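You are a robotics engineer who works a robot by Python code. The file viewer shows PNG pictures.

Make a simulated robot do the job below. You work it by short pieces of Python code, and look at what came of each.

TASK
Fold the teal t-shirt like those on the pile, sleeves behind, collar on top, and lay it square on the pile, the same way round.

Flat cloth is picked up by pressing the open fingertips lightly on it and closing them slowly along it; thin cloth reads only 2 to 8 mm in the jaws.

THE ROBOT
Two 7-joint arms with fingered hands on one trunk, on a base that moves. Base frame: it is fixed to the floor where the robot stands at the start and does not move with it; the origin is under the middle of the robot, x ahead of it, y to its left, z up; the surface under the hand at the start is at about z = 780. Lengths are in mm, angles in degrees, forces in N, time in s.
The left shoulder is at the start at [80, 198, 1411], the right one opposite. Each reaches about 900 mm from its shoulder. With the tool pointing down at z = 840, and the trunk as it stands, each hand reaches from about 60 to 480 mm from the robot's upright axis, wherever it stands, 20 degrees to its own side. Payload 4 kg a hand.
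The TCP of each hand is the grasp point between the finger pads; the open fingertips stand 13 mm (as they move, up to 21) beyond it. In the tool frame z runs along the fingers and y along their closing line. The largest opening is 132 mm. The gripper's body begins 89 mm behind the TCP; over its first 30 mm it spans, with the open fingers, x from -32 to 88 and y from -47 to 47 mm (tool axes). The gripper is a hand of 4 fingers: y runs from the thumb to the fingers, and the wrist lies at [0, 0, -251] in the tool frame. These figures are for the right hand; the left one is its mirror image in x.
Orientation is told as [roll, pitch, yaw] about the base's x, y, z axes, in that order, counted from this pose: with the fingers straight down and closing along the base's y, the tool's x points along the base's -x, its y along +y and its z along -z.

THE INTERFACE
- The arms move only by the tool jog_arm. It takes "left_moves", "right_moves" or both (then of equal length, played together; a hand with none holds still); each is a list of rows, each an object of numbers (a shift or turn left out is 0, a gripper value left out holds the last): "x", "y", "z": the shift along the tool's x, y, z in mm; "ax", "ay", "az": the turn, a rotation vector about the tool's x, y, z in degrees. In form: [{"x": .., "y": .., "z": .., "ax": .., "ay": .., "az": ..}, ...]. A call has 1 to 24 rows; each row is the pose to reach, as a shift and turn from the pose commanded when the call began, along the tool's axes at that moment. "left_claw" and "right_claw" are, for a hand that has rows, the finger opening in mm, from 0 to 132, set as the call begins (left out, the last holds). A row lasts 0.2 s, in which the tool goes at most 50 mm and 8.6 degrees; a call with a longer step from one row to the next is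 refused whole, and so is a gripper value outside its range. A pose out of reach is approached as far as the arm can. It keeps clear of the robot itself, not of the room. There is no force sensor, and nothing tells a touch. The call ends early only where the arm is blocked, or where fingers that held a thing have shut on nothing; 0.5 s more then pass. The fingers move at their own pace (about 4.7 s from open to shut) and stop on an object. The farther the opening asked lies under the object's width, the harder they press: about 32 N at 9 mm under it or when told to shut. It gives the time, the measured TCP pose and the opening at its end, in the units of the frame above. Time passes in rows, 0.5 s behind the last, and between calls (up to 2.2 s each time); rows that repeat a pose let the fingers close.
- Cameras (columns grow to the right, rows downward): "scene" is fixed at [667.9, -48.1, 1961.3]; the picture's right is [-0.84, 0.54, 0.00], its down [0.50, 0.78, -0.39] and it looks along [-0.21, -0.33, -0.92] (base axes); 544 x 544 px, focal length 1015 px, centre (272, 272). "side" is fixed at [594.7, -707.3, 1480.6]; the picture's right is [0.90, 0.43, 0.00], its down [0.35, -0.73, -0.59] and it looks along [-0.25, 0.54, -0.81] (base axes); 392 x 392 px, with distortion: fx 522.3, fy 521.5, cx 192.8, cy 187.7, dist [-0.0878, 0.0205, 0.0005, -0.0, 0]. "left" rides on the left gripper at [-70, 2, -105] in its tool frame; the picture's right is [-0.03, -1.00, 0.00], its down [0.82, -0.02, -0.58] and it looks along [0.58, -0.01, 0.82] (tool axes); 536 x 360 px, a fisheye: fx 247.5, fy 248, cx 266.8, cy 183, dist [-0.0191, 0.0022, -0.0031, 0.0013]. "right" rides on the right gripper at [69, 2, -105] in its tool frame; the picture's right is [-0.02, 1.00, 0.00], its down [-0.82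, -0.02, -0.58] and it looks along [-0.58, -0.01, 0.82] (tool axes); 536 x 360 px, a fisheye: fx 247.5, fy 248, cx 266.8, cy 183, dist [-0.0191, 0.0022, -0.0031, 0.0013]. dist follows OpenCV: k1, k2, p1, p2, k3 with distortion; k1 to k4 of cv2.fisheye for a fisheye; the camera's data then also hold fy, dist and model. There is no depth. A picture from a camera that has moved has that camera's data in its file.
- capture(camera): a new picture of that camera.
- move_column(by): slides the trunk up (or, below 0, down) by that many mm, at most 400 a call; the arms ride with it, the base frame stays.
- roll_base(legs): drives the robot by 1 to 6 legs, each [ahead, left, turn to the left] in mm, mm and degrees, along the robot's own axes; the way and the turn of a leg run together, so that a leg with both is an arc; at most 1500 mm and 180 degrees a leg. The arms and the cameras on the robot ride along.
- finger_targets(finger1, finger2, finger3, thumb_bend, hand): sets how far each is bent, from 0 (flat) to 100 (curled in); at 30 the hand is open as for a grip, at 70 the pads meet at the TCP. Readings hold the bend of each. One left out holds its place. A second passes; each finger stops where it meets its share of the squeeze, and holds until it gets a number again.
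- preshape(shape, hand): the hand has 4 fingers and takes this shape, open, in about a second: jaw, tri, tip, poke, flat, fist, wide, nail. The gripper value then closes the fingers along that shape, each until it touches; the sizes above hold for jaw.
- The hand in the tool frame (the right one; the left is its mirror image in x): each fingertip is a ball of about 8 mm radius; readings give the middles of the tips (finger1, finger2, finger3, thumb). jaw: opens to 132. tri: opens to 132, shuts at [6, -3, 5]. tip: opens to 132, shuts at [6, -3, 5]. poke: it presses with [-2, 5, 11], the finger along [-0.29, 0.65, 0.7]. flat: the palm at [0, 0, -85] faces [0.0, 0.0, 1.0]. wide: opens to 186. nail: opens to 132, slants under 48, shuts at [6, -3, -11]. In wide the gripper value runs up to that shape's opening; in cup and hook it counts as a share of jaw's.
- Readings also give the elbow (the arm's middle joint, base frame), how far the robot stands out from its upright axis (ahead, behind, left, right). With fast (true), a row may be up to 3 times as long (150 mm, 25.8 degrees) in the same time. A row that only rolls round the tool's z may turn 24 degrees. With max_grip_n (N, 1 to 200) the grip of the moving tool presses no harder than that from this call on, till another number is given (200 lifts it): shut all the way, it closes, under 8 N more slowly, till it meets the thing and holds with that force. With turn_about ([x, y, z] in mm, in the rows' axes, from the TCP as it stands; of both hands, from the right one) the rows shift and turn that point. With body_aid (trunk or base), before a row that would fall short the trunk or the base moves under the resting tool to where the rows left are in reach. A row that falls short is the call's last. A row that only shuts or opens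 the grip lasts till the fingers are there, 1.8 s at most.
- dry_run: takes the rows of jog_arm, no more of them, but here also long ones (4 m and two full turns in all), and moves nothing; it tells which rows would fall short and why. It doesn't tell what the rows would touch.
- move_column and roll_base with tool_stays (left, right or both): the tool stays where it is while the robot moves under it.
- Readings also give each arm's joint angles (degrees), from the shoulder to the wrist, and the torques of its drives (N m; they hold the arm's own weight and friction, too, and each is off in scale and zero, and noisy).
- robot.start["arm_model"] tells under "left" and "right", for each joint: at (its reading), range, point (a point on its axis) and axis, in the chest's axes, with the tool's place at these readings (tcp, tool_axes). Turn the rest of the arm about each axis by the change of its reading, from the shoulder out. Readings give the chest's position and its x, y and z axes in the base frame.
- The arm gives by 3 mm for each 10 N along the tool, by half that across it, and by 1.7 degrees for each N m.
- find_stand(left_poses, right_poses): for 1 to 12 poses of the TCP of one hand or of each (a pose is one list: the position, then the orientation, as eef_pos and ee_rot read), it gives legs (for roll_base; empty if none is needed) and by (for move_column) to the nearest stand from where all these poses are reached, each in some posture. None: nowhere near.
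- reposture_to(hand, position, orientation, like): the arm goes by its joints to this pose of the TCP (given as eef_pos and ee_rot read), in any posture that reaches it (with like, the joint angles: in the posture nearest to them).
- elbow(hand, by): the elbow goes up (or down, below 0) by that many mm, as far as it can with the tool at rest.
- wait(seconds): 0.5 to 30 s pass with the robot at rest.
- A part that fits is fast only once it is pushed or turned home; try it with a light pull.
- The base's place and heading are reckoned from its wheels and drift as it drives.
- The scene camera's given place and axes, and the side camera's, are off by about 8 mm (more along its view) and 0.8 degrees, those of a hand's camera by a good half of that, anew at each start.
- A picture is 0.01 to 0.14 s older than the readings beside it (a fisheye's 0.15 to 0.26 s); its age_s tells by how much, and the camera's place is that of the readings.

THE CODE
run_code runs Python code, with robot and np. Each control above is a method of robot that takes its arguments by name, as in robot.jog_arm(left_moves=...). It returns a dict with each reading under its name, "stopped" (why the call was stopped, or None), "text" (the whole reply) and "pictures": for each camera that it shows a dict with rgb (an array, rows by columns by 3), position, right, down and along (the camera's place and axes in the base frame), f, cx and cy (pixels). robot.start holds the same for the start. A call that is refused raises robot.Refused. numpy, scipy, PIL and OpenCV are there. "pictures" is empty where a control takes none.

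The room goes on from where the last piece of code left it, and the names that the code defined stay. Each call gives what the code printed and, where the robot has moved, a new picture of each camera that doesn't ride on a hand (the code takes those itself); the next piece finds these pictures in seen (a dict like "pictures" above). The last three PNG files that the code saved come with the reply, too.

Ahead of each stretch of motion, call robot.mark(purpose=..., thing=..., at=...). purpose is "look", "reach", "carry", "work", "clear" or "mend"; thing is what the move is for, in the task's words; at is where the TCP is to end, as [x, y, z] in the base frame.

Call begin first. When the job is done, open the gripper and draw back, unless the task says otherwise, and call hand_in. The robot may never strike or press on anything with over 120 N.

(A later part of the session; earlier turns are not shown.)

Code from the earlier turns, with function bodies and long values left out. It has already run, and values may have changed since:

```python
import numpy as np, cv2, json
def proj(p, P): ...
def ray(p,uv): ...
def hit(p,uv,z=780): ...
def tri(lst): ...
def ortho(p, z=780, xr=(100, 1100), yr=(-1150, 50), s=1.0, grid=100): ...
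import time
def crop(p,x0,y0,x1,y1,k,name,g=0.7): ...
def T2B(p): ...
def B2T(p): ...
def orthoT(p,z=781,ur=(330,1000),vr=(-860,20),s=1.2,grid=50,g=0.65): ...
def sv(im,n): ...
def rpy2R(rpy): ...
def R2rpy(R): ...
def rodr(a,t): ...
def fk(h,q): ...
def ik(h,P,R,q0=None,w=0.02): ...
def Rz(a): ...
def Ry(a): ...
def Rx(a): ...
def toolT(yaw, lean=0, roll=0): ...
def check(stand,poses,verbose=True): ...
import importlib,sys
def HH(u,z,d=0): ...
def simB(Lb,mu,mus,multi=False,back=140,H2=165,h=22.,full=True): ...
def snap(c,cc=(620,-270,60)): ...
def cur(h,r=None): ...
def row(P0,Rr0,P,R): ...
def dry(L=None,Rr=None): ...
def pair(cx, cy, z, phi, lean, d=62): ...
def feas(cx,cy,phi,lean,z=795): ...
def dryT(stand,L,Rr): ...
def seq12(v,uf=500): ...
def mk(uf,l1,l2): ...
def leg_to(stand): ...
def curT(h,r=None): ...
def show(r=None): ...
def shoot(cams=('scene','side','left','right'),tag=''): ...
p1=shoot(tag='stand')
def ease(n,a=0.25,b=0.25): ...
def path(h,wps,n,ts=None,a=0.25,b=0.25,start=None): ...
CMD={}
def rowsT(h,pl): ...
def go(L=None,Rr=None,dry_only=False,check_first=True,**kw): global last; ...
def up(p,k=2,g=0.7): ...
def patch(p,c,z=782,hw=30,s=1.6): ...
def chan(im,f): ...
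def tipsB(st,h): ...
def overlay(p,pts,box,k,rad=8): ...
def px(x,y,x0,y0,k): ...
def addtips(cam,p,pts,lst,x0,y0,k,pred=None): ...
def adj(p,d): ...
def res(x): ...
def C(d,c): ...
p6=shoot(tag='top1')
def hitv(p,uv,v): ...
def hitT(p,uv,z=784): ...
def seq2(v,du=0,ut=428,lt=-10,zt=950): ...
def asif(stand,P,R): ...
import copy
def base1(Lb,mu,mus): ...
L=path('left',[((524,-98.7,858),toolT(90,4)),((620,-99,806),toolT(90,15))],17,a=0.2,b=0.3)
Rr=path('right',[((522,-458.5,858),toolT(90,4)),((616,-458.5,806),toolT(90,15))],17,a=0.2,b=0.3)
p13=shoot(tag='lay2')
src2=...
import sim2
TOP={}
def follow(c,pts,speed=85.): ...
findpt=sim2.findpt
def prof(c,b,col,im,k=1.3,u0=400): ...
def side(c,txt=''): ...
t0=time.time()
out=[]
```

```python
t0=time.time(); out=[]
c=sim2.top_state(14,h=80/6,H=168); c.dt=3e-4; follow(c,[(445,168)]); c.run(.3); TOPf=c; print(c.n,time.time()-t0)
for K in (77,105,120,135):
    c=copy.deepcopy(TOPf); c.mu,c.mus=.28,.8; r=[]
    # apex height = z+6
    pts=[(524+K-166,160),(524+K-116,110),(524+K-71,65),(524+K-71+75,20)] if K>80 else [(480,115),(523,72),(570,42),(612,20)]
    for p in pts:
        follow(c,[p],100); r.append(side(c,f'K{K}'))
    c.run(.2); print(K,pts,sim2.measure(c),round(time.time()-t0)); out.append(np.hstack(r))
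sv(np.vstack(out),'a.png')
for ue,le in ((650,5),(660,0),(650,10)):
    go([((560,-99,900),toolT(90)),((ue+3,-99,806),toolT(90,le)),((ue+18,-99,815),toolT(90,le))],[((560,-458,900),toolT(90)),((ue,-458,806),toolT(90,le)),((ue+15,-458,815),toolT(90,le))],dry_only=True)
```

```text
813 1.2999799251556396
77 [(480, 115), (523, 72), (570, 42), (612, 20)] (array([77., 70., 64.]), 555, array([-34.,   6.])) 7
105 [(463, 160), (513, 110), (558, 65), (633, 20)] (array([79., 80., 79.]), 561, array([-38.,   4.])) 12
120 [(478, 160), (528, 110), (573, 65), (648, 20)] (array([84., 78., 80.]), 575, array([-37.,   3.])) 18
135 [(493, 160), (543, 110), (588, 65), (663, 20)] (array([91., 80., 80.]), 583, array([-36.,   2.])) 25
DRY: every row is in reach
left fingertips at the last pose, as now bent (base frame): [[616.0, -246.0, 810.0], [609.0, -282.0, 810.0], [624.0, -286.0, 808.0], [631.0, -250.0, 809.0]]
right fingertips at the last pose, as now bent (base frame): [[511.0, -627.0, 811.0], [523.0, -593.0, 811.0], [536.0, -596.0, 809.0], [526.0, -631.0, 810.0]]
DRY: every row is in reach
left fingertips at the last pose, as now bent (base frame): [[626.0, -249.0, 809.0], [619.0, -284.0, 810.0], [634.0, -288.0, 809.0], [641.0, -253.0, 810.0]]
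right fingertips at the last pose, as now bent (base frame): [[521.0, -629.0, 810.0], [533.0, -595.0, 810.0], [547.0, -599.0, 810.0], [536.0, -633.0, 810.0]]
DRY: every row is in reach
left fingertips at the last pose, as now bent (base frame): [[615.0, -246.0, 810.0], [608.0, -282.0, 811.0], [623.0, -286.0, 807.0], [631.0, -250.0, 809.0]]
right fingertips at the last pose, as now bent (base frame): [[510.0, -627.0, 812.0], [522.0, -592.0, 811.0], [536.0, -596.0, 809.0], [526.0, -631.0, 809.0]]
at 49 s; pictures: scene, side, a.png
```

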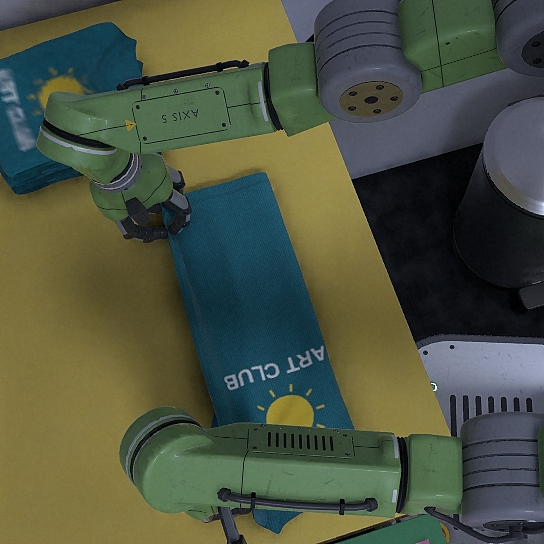

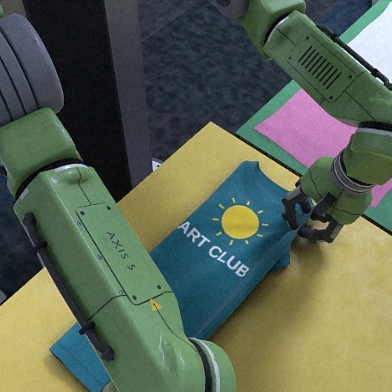

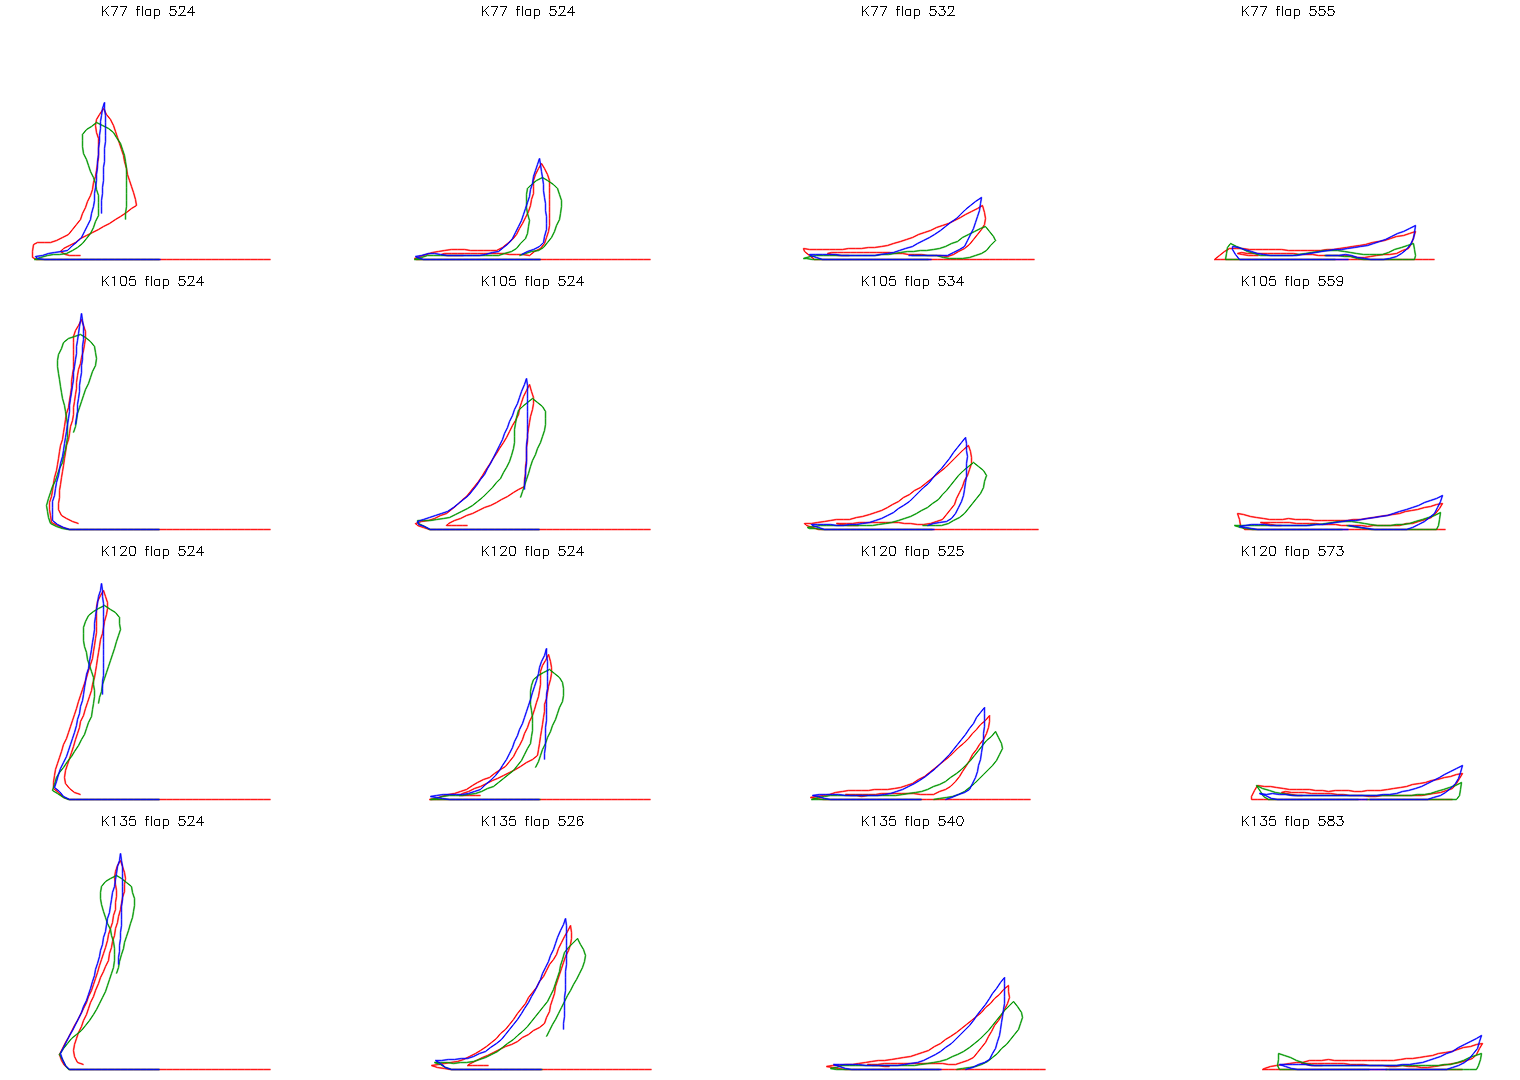

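```python
robot.mark(purpose='mend',thing='teal t-shirt',at=[float(a) for a in T2B((447,-99,961))])
L=path('left',[((565,-99,860),toolT(90,5)),((495,-99,932),toolT(90,-3)),((447,-99,961),toolT(90,-7.5))],16,a=0.25,b=0.35)
Rr=path('right',[((562,-458.5,860),toolT(90,5)),((493,-458.5,932),toolT(90,-3)),((446,-458.5,961),toolT(90,-7.5))],16,a=0.25,b=0.35)
ok=go(L,Rr); show()
p14=shoot(tag='top2c')
sv(np.vstack([up(p14['left'],1.7),up(p14['right'],1.7)]),'a.png')
crop(p14['side'],0,50,330,392,3.2,'b.png',0.6)
sv(orthoT(C(p14,'scene'),z=784,ur=(330,730),vr=(-640,0),s=1.8),'c.png')
```

```text
t 54.8 stopped None robot [148.05 -97.62] -20.7 chest z 1371.9
  left [446.82 -98.63 960.3 ] [-7.3  0.1 90. ] gap 0.0 bend [70.0, 71.0, 69.0, 70.0] 
     tips [[-17.7, 9.5, 4.8], [18.0, 6.0, 4.8], [17.8, -10.0, 6.4], [-18.1, -6.2, 6.4]] 
     q [-30.4, -48.2, 49.2, 118.2, 110.3, 152.1, -15.3] tau [0.27, 0.51, 8.36, 6.44, -0.21, -0.09, -0.05]
  right [ 445.33 -457.83  961.7 ] [-7.2  0.1 90.1] gap 0.0 bend [69.0, 70.0, 70.0, 70.0] 
     tips [[18.1, 10.0, 5.8], [-18.1, 7.0, 6.0], [-18.0, -7.0, 6.8], [18.5, -5.1, 6.1]] 
     q [8.0, -32.1, 57.3, 94.2, 123.0, 148.5, -87.6] tau [2.14, 6.32, 9.82, 7.16, -0.07, -0.11, 0.0]
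at 55 s; pictures: scene, side, a.png, b.png, c.png
```

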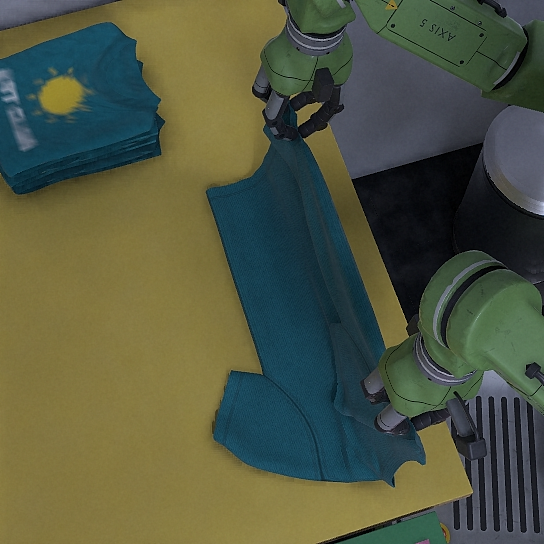

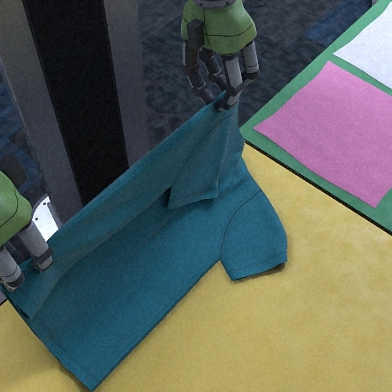

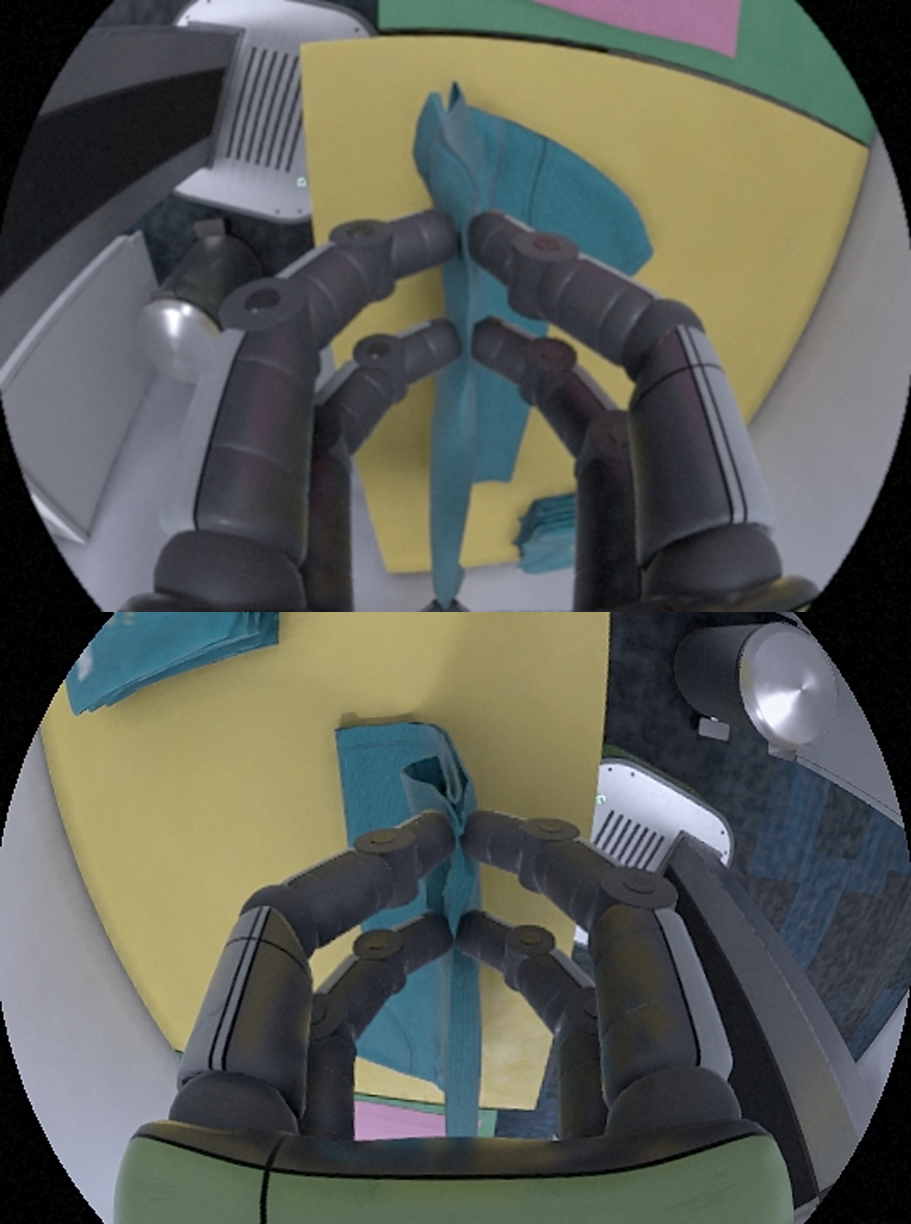

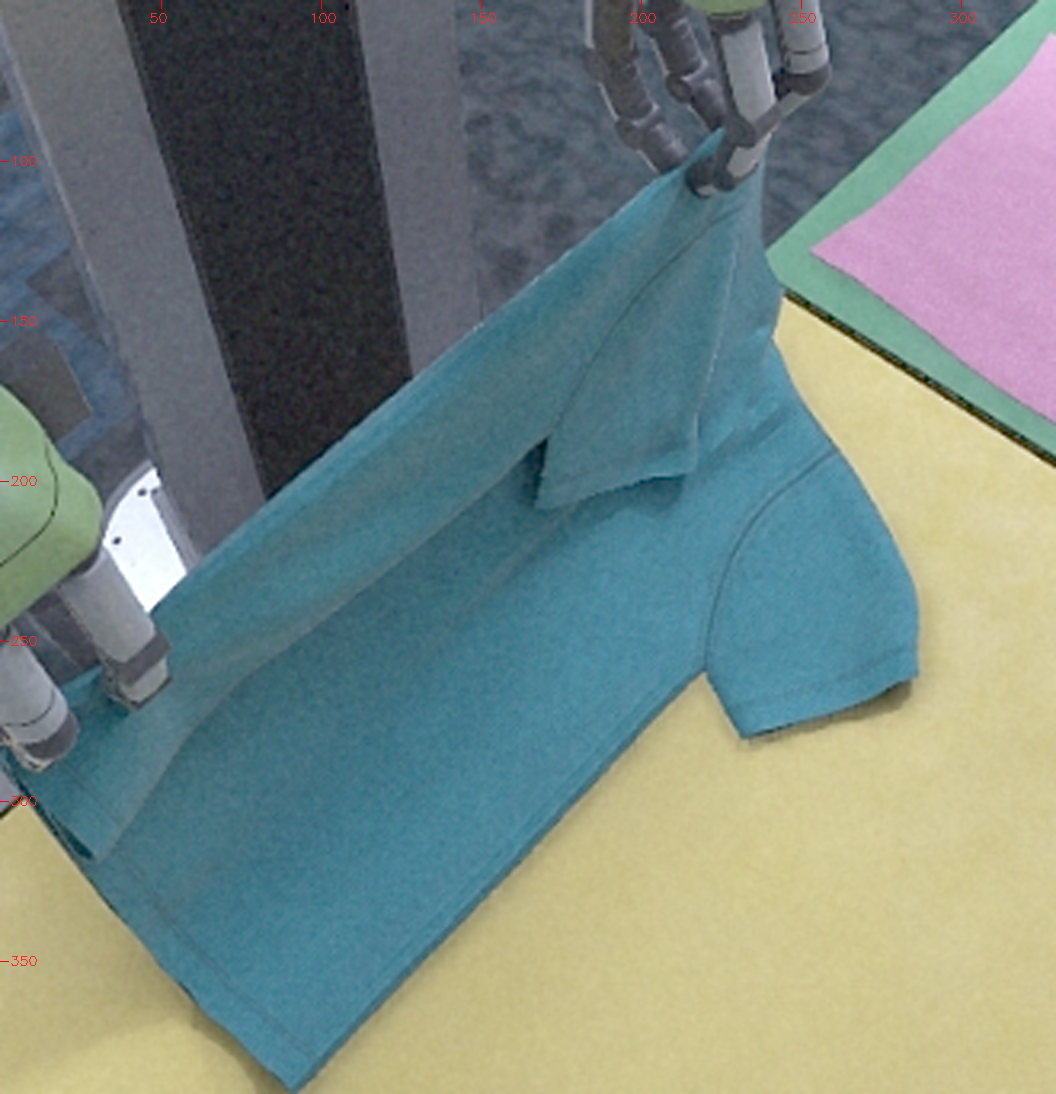

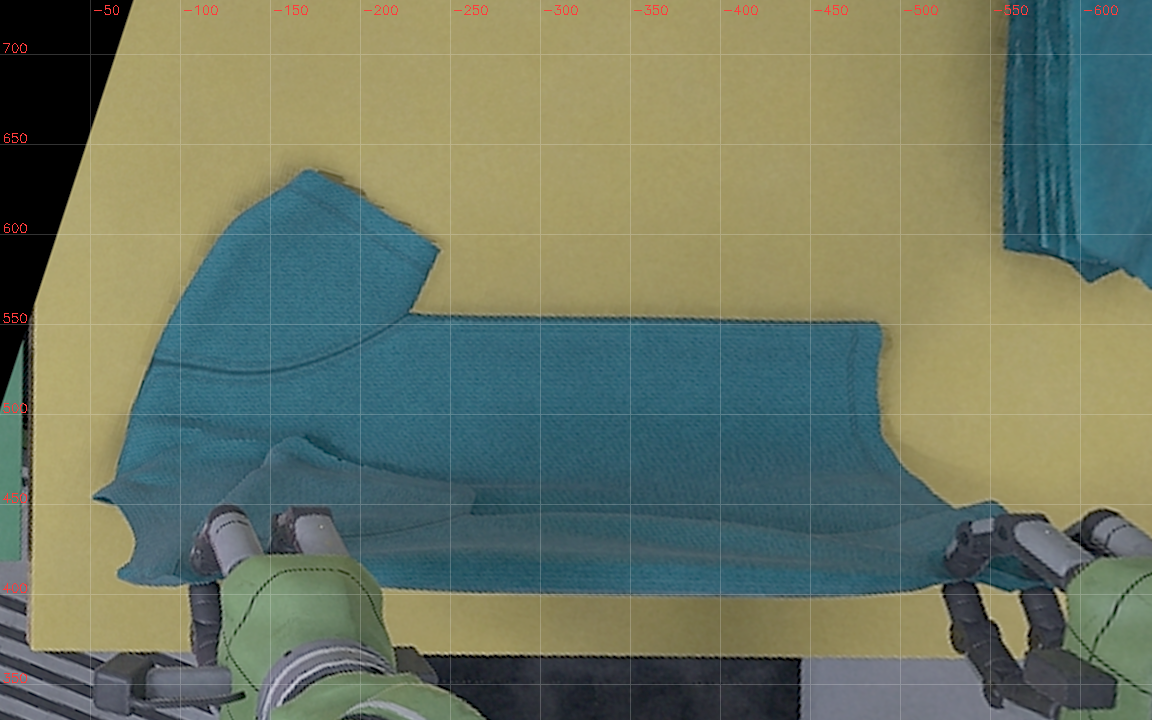

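```python
robot.mark(purpose='work',thing='teal t-shirt',at=[float(a) for a in T2B((690,-99,806))])
last=robot.roll_base(legs=[[54.3,20.5,0]]); show()
for h in ('left','right'): CMD[h]=curT(h)
vl,vr=CMD['left'][0][1],CMD['right'][0][1]
L=path('left',[((572,vl,900),toolT(90,0))],8,a=0.3,b=0.3)
Rr=path('right',[((568,vr,900),toolT(90,0))],8,a=0.3,b=0.3)
ok=go(L,Rr); show()
p15=shoot(tag='mid2')
sv(np.vstack([up(p15['left'],1.7),up(p15['right'],1.7)]),'a.png')
crop(p15['side'],20,100,392,392,3,'b.png',0.6)
sv(orthoT(C(p15,'scene'),z=786,ur=(380,730),vr=(-600,0),s=1.9),'c.png')
```

```text
t 56.6 stopped None robot [203.78 -99.13] -20.7 chest z 1371.9
  left [509.01 -98.75 959.3 ] [-7.1  0.  90. ] gap 0.0 bend [70.0, 71.0, 69.0, 70.0] 
     tips [[-17.7, 9.5, 4.8], [18.0, 6.0, 4.8], [17.8, -10.0, 6.4], [-18.1, -6.2, 6.4]] 
     q [-30.4, -48.2, 49.2, 118.1, 110.3, 152.1, -15.4] tau [0.67, -0.08, 8.54, 6.11, -0.14, 0.02, -0.08]
  right [ 507.43 -458.39  960.9 ] [-7.3  0.1 90.1] gap 0.0 bend [69.0, 70.0, 70.0, 70.0] 
     tips [[18.1, 10.0, 5.8], [-18.1, 7.0, 6.0], [-18.0, -7.0, 6.8], [18.5, -5.1, 6.1]] 
     q [8.2, -32.1, 57.0, 94.5, 123.4, 148.3, -87.6] tau [2.17, 5.46, 10.09, 6.89, -0.12, 0.05, -0.11]
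t 59.1 stopped None robot [203.44 -99.02] -20.7 chest z 1371.9
  left [568.53 -98.13 901.4 ] [-0.2  0.1 89.8] gap 0.0 bend [70.0, 71.0, 69.0, 70.0] 
     tips [[-17.7, 9.5, 4.8], [18.0, 6.0, 4.8], [17.8, -10.0, 6.4], [-18.1, -6.8, 4.6]] 
     q [-14.5, -33.4, 42.6, 102.9, 121.4, 146.0, -23.7] tau [0.24, 3.49, 9.44, 6.91, -0.16, -0.01, 0.01]
  right [ 565.58 -457.71  901.6 ] [-0.2  0.  90.1] gap 0.0 bend [69.0, 70.0, 70.0, 70.0] 
     tips [[18.1, 10.0, 5.8], [-18.1, 7.0, 6.0], [-18.0, -7.0, 6.8], [18.5, -5.1, 6.1]] 
     q [1.5, -12.8, 44.7, 77.8, 125.4, 141.0, -76.8] tau [3.0, 8.57, 10.64, 7.86, -0.04, -0.17, -0.07]
at 60 s; pictures: scene, side, a.png, b.png, c.png
```

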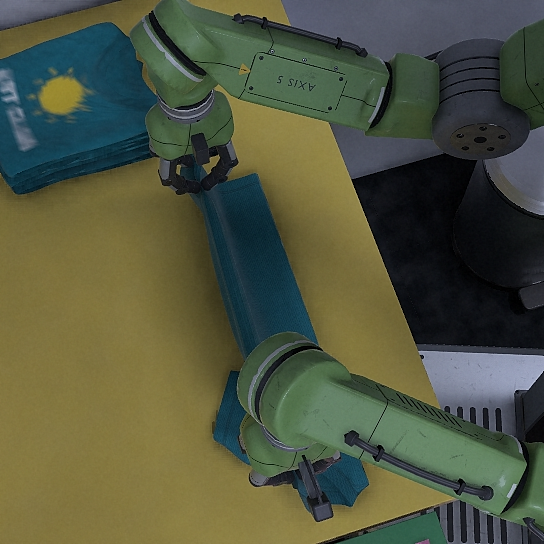

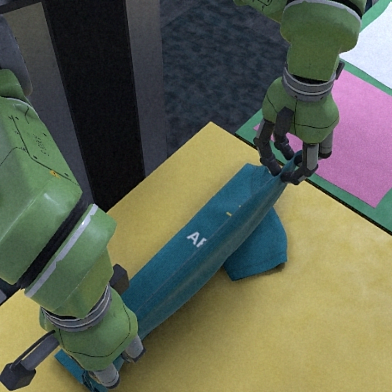

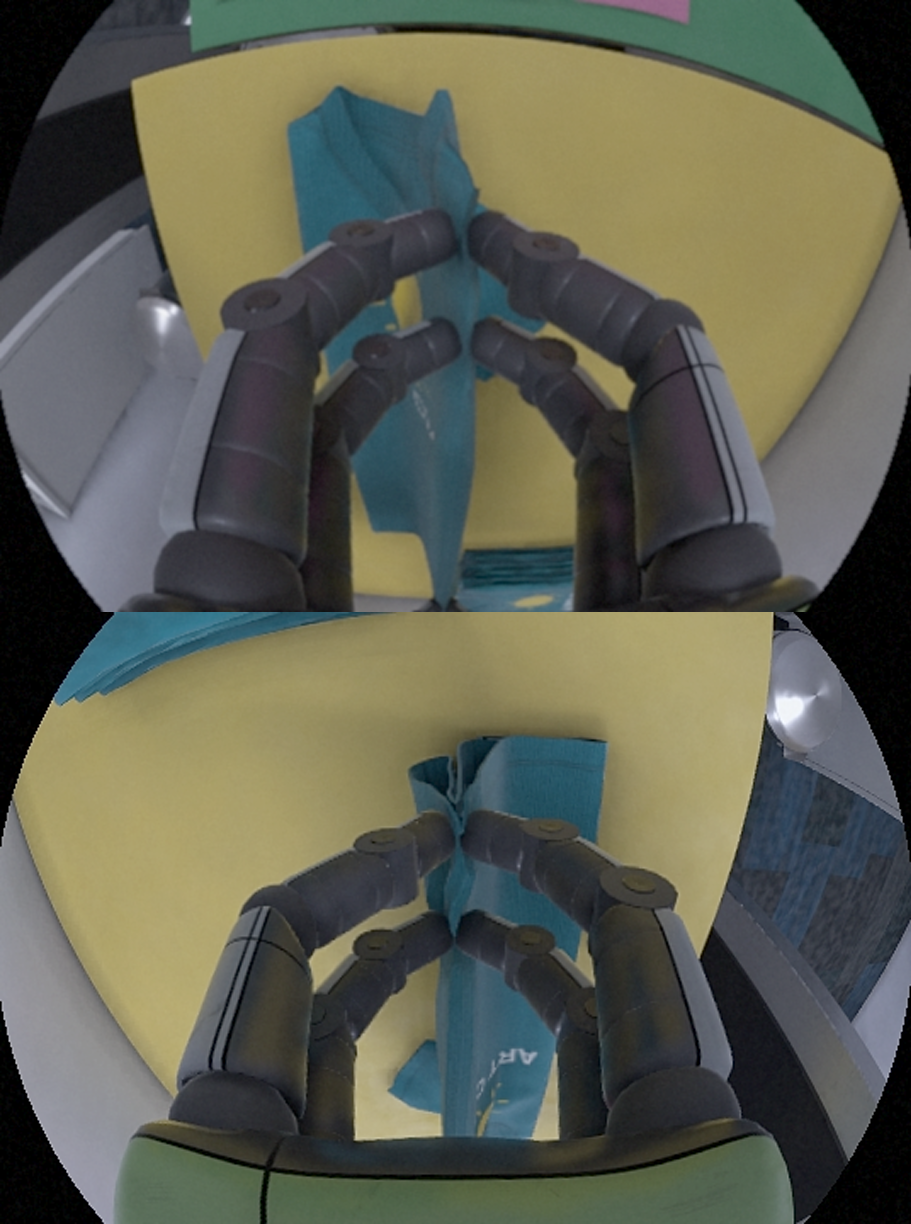

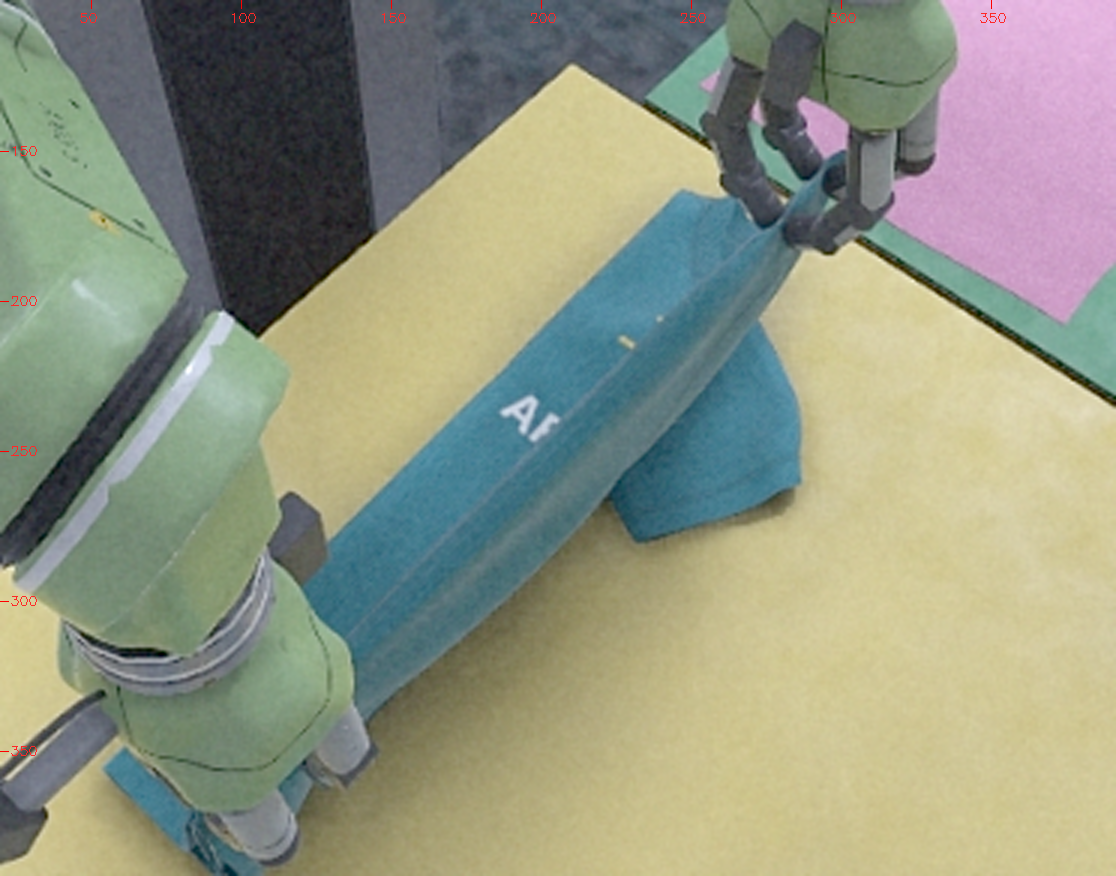

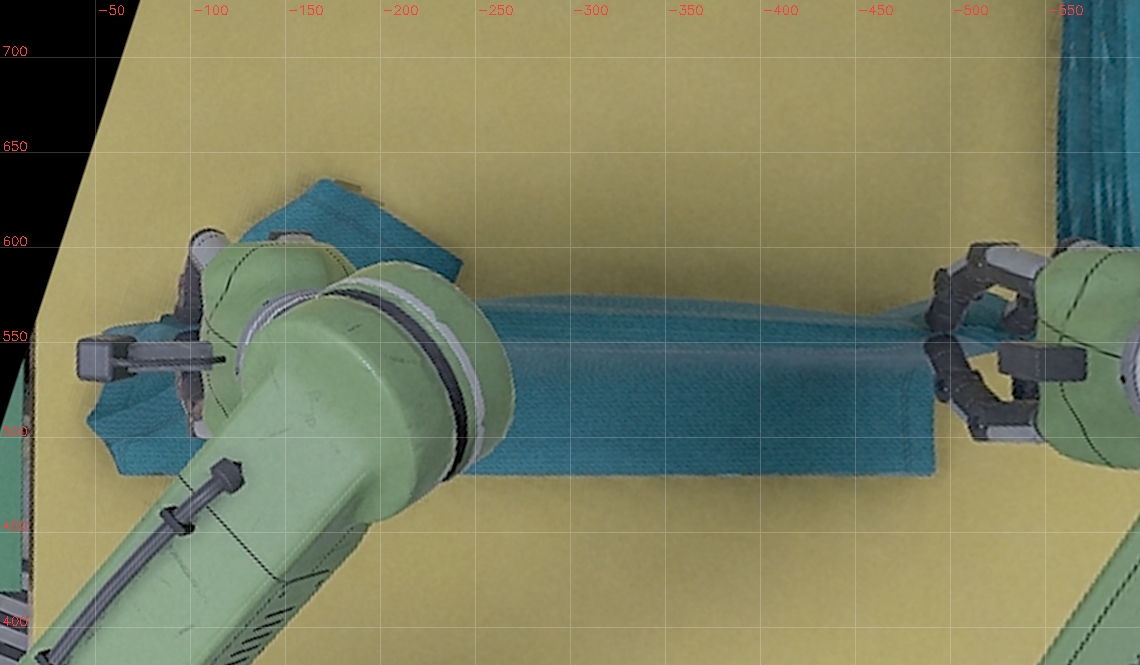

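```python
for h in ('left','right'):
    p,R=curT(h); CMD[h]=(p-[0,0.7,0.7],R)
vl,vr=CMD['left'][0][1],CMD['right'][0][1]
L=path('left',[((614,vl,856),toolT(90,5)),((688,vl,807),toolT(90,11))],12,a=0.25,b=0.35)
Rr=path('right',[((612,vr,856),toolT(90,5)),((686,vr,806),toolT(90,11))],12,a=0.25,b=0.35)
ok=go(L,Rr); show()
p16=shoot(tag='lay2b')
sv(np.vstack([up(p16['left'],1.7),up(p16['right'],1.7)]),'a.png')
crop(p16['side'],20,120,392,392,3,'b.png',0.6)
sv(orthoT(C(p16,'scene'),z=790,ur=(430,780),vr=(-580,0),s=2),'c.png')
```

```text
t 62.3 stopped None robot [203.44 -99.02] -20.7 chest z 1371.9
  left [688.6  -98.47 807.1 ] [10.8 -0.1 90.1] gap 0.0 bend [69.0, 71.0, 69.0, 70.0] 
     tips [[-18.0, 9.2, 5.9], [18.0, 6.0, 4.8], [17.8, -10.0, 6.4], [-18.1, -6.8, 4.6]] 
     q [-1.2, 0.5, 25.2, 68.6, 136.1, 131.3, -25.3] tau [0.21, 9.84, 11.39, 6.65, -0.06, 0.09, 0.01]
  right [ 686.1  -458.55  805.7 ] [10.9  0.  89.9] gap 0.0 bend [69.0, 70.0, 70.0, 70.0] 
     tips [[18.1, 10.0, 5.8], [-18.1, 7.0, 6.0], [-18.0, -7.0, 6.8], [18.5, -5.1, 6.1]] 
     q [-5.1, 37.9, 7.1, 34.4, 142.1, 109.1, -50.2] tau [2.12, 16.59, 11.42, 6.86, -0.06, 0.07, -0.03]
at 63 s; pictures: scene, side, a.png, b.png, c.png
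```

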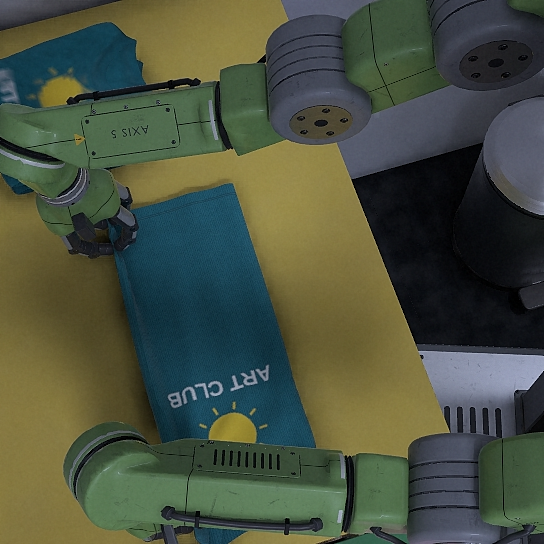

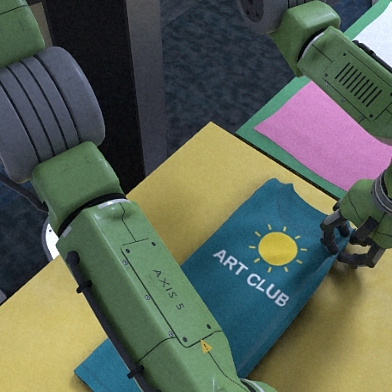

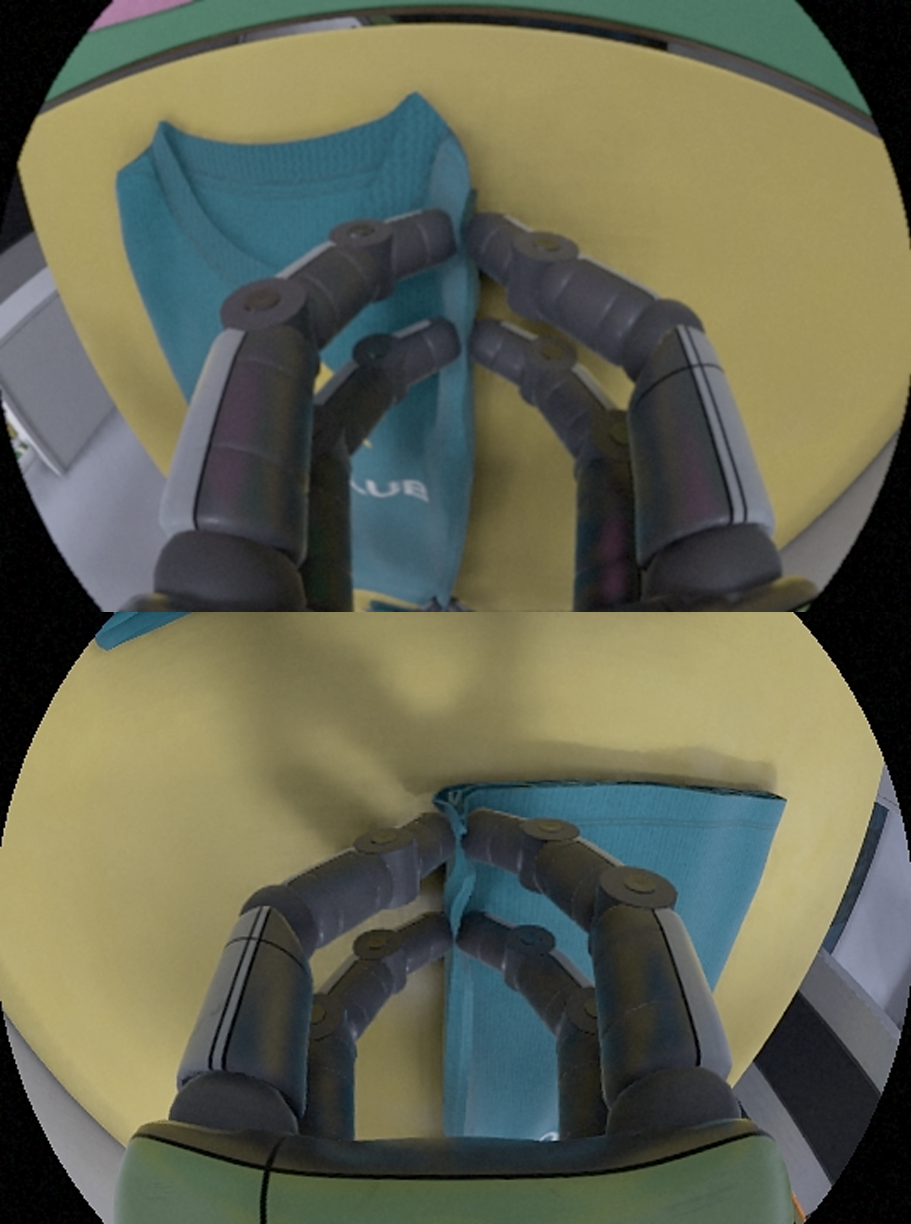

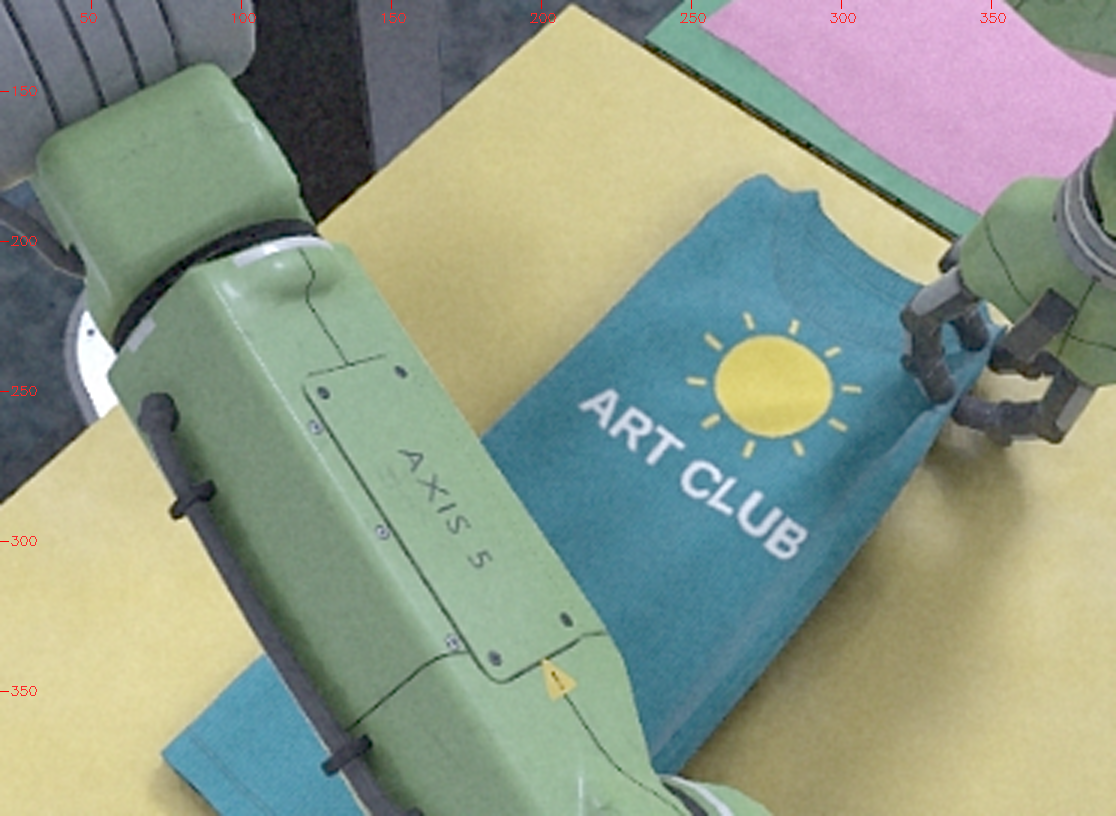

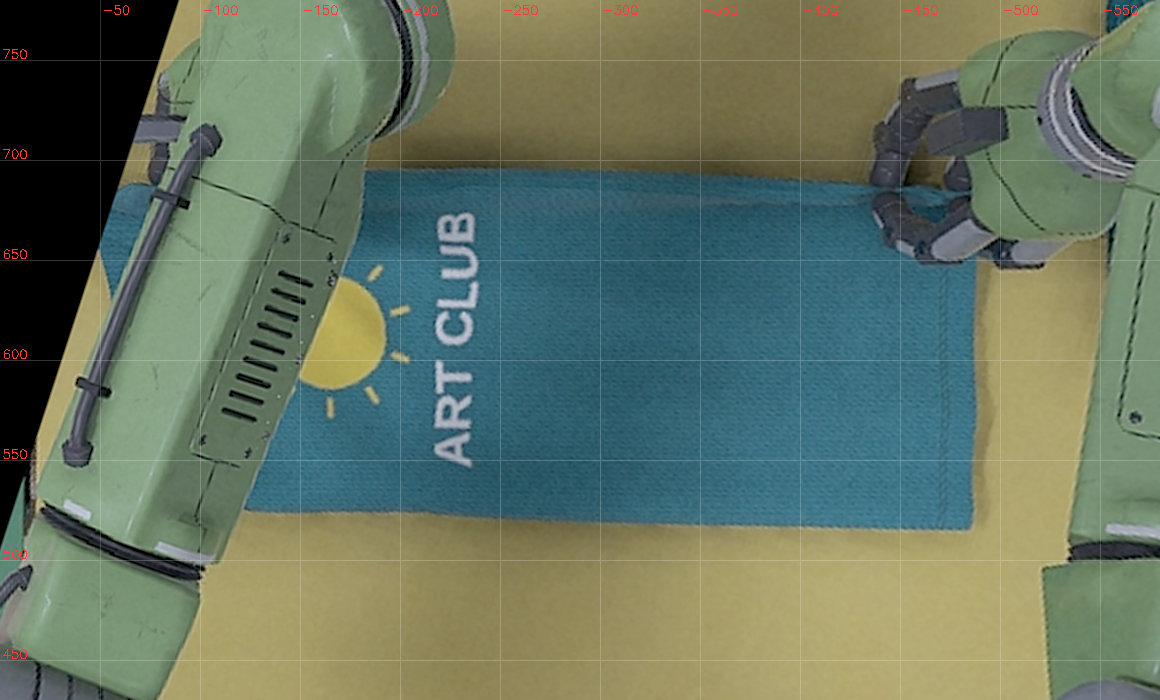

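```python
robot.mark(purpose='clear',thing='teal t-shirt',at=[float(a) for a in T2B((700,vl,855))])
L=path('left',[((699,vl,811),toolT(90,8)),((703,vl,822),toolT(90,5)),((698,vl,856),toolT(90,0))],10,ts=[0.4,0.7,1],a=0.2,b=0.2)
Rr=path('right',[((697,vr,810),toolT(90,8)),((701,vr,822),toolT(90,5)),((692,vr,856),toolT(90,0))],10,ts=[0.4,0.7,1],a=0.2,b=0.2)
ok=go(L,Rr,left_claw=40,right_claw=40); show()
p17=shoot(tag='rel2')
sv(np.vstack([up(p17['left'],1.7),up(p17['right'],1.7)]),'a.png')
crop(p17['side'],20,120,392,392,3,'b.png',0.6)
sv(orthoT(C(p17,'scene'),z=790,ur=(430,780),vr=(-580,0),s=2),'c.png')
```

```text
t 64.9 stopped None robot [203.35 -99.04] -20.7 chest z 1371.9
  left [698.6  -97.58 855.9 ] [-0.  -0.2 90.2] gap 42.1 bend [58.0, 57.0, 58.0, 57.0] 
     tips [[-18.7, 27.9, 4.5], [18.2, 28.8, 5.3], [17.1, -29.4, 4.8], [-18.1, -28.4, 4.6]] 
     q [-3.2, -8.2, 31.6, 81.2, 131.5, 132.0, -24.4] tau [-0.14, 8.57, 11.66, 6.56, -0.13, 0.12, -0.09]
  right [ 691.26 -458.12  856.3 ] [ 0.1 -0.2 90. ] gap 41.3 bend [58.0, 58.0, 58.0, 57.0] 
     tips [[18.1, 28.1, 4.2], [-18.5, 28.2, 4.9], [-18.2, -28.9, 5.4], [18.3, -28.2, 5.3]] 
     q [-3.9, 19.4, 21.9, 54.9, 139.9, 118.7, -56.9] tau [1.75, 14.59, 11.85, 7.63, -0.11, 0.11, -0.1]
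at 65 s; pictures: scene, side, a.png, b.png, c.png
```

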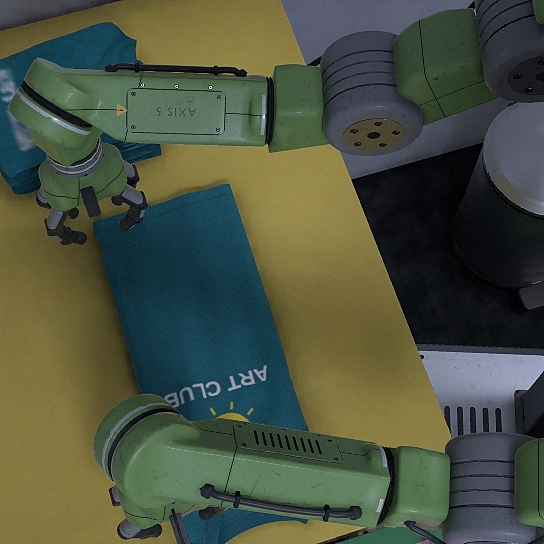

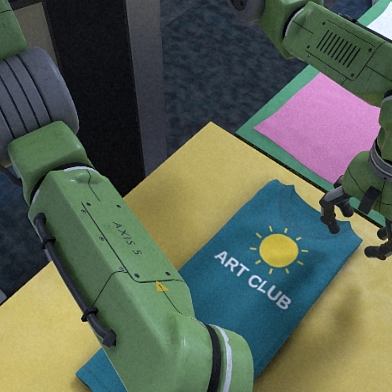

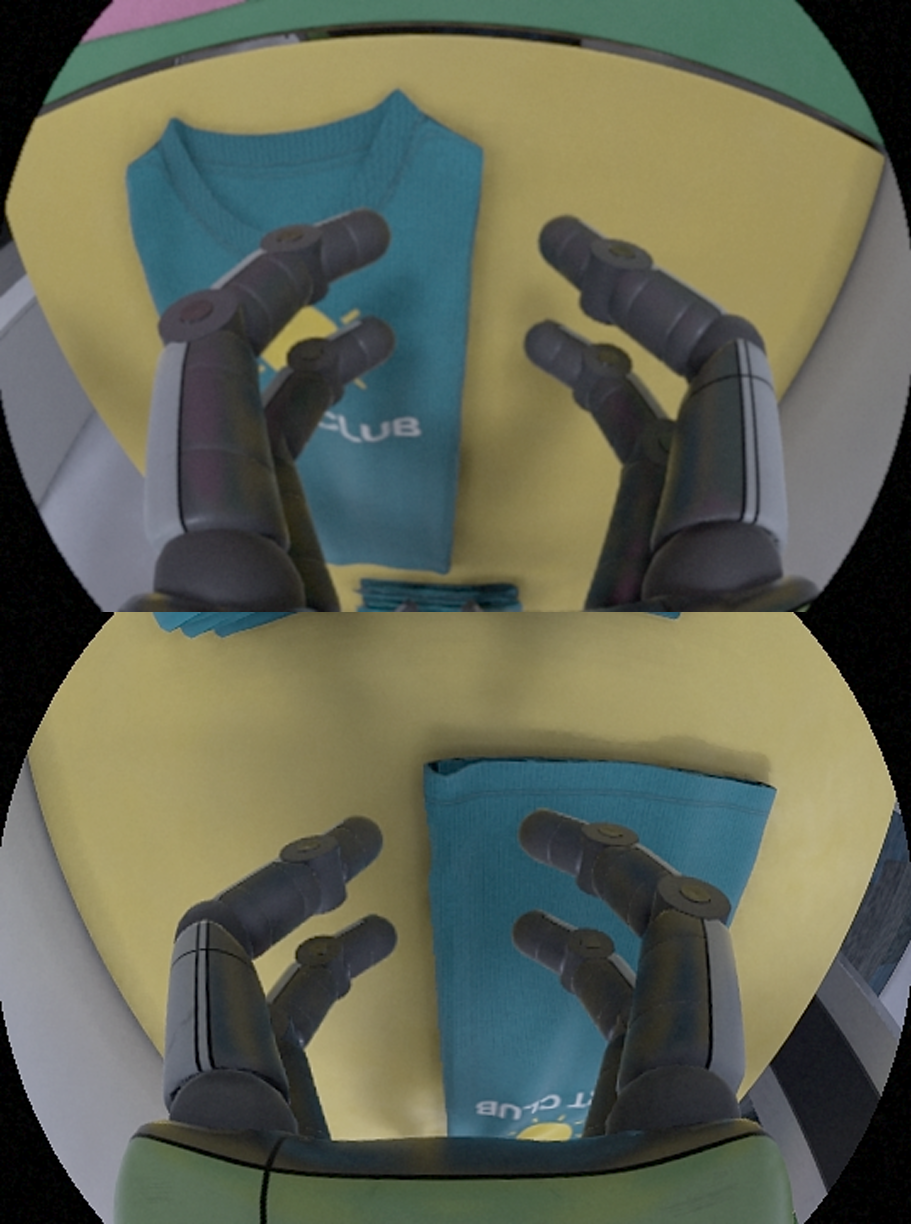

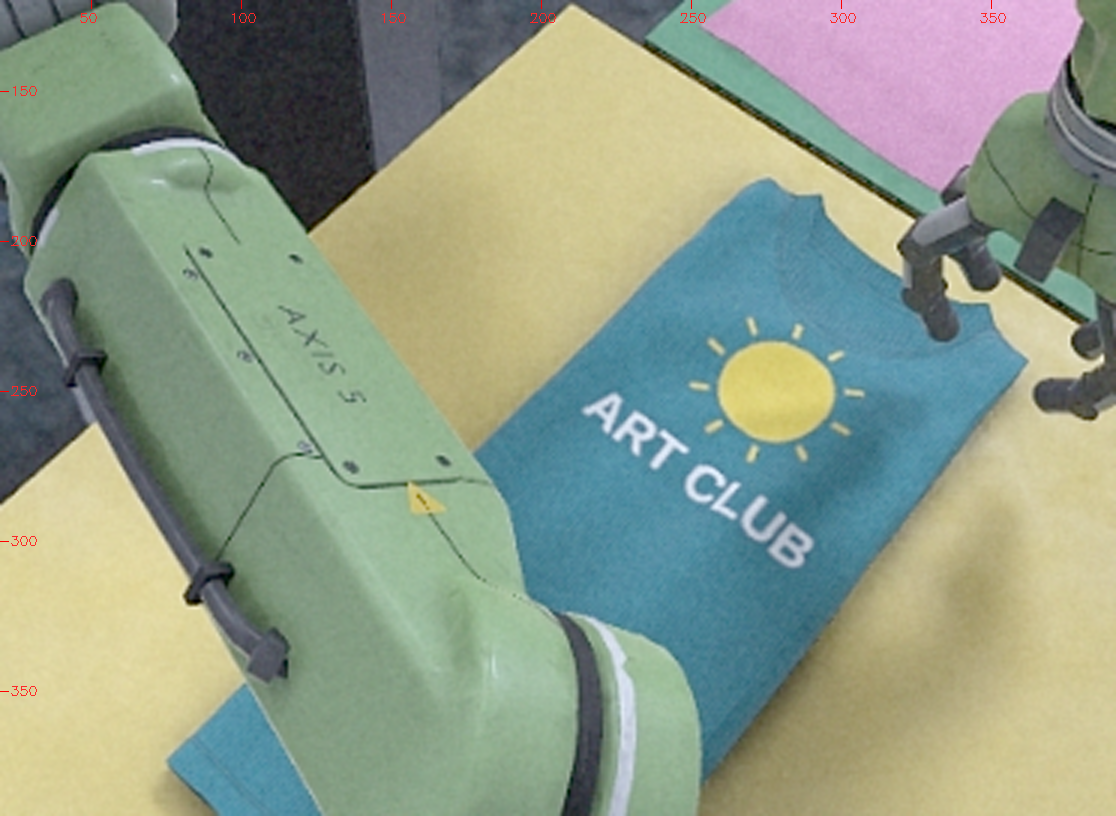

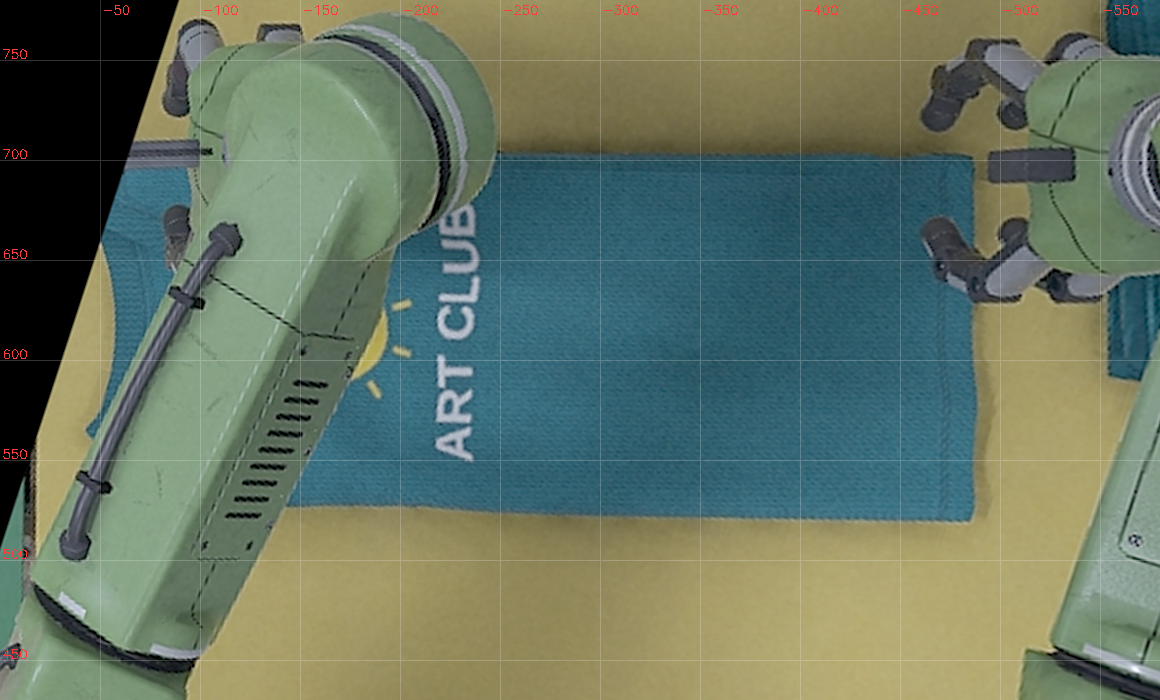

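```python
crop(p1['right'],230,230,400,360,7,'a.png',0.55)
sv(np.vstack([cv2.resize(np.clip((p['rgb'][y0:y0+75,x0:x0+150]/255.)**0.55*255,0,255).astype(np.uint8),None,fx=7,fy=7,interpolation=cv2.INTER_CUBIC) for p,x0,y0 in ((p6['left'],190,285),(p1['left'],386,60))]),'b.png')
sv(orthoT(C(p1,'right'),z=0,ur=(0,900),vr=(-900,100),s=0.9,grid=100,g=0.4),'c.png')
```

```text
at 65 s; pictures: a.png, b.png, c.png
```

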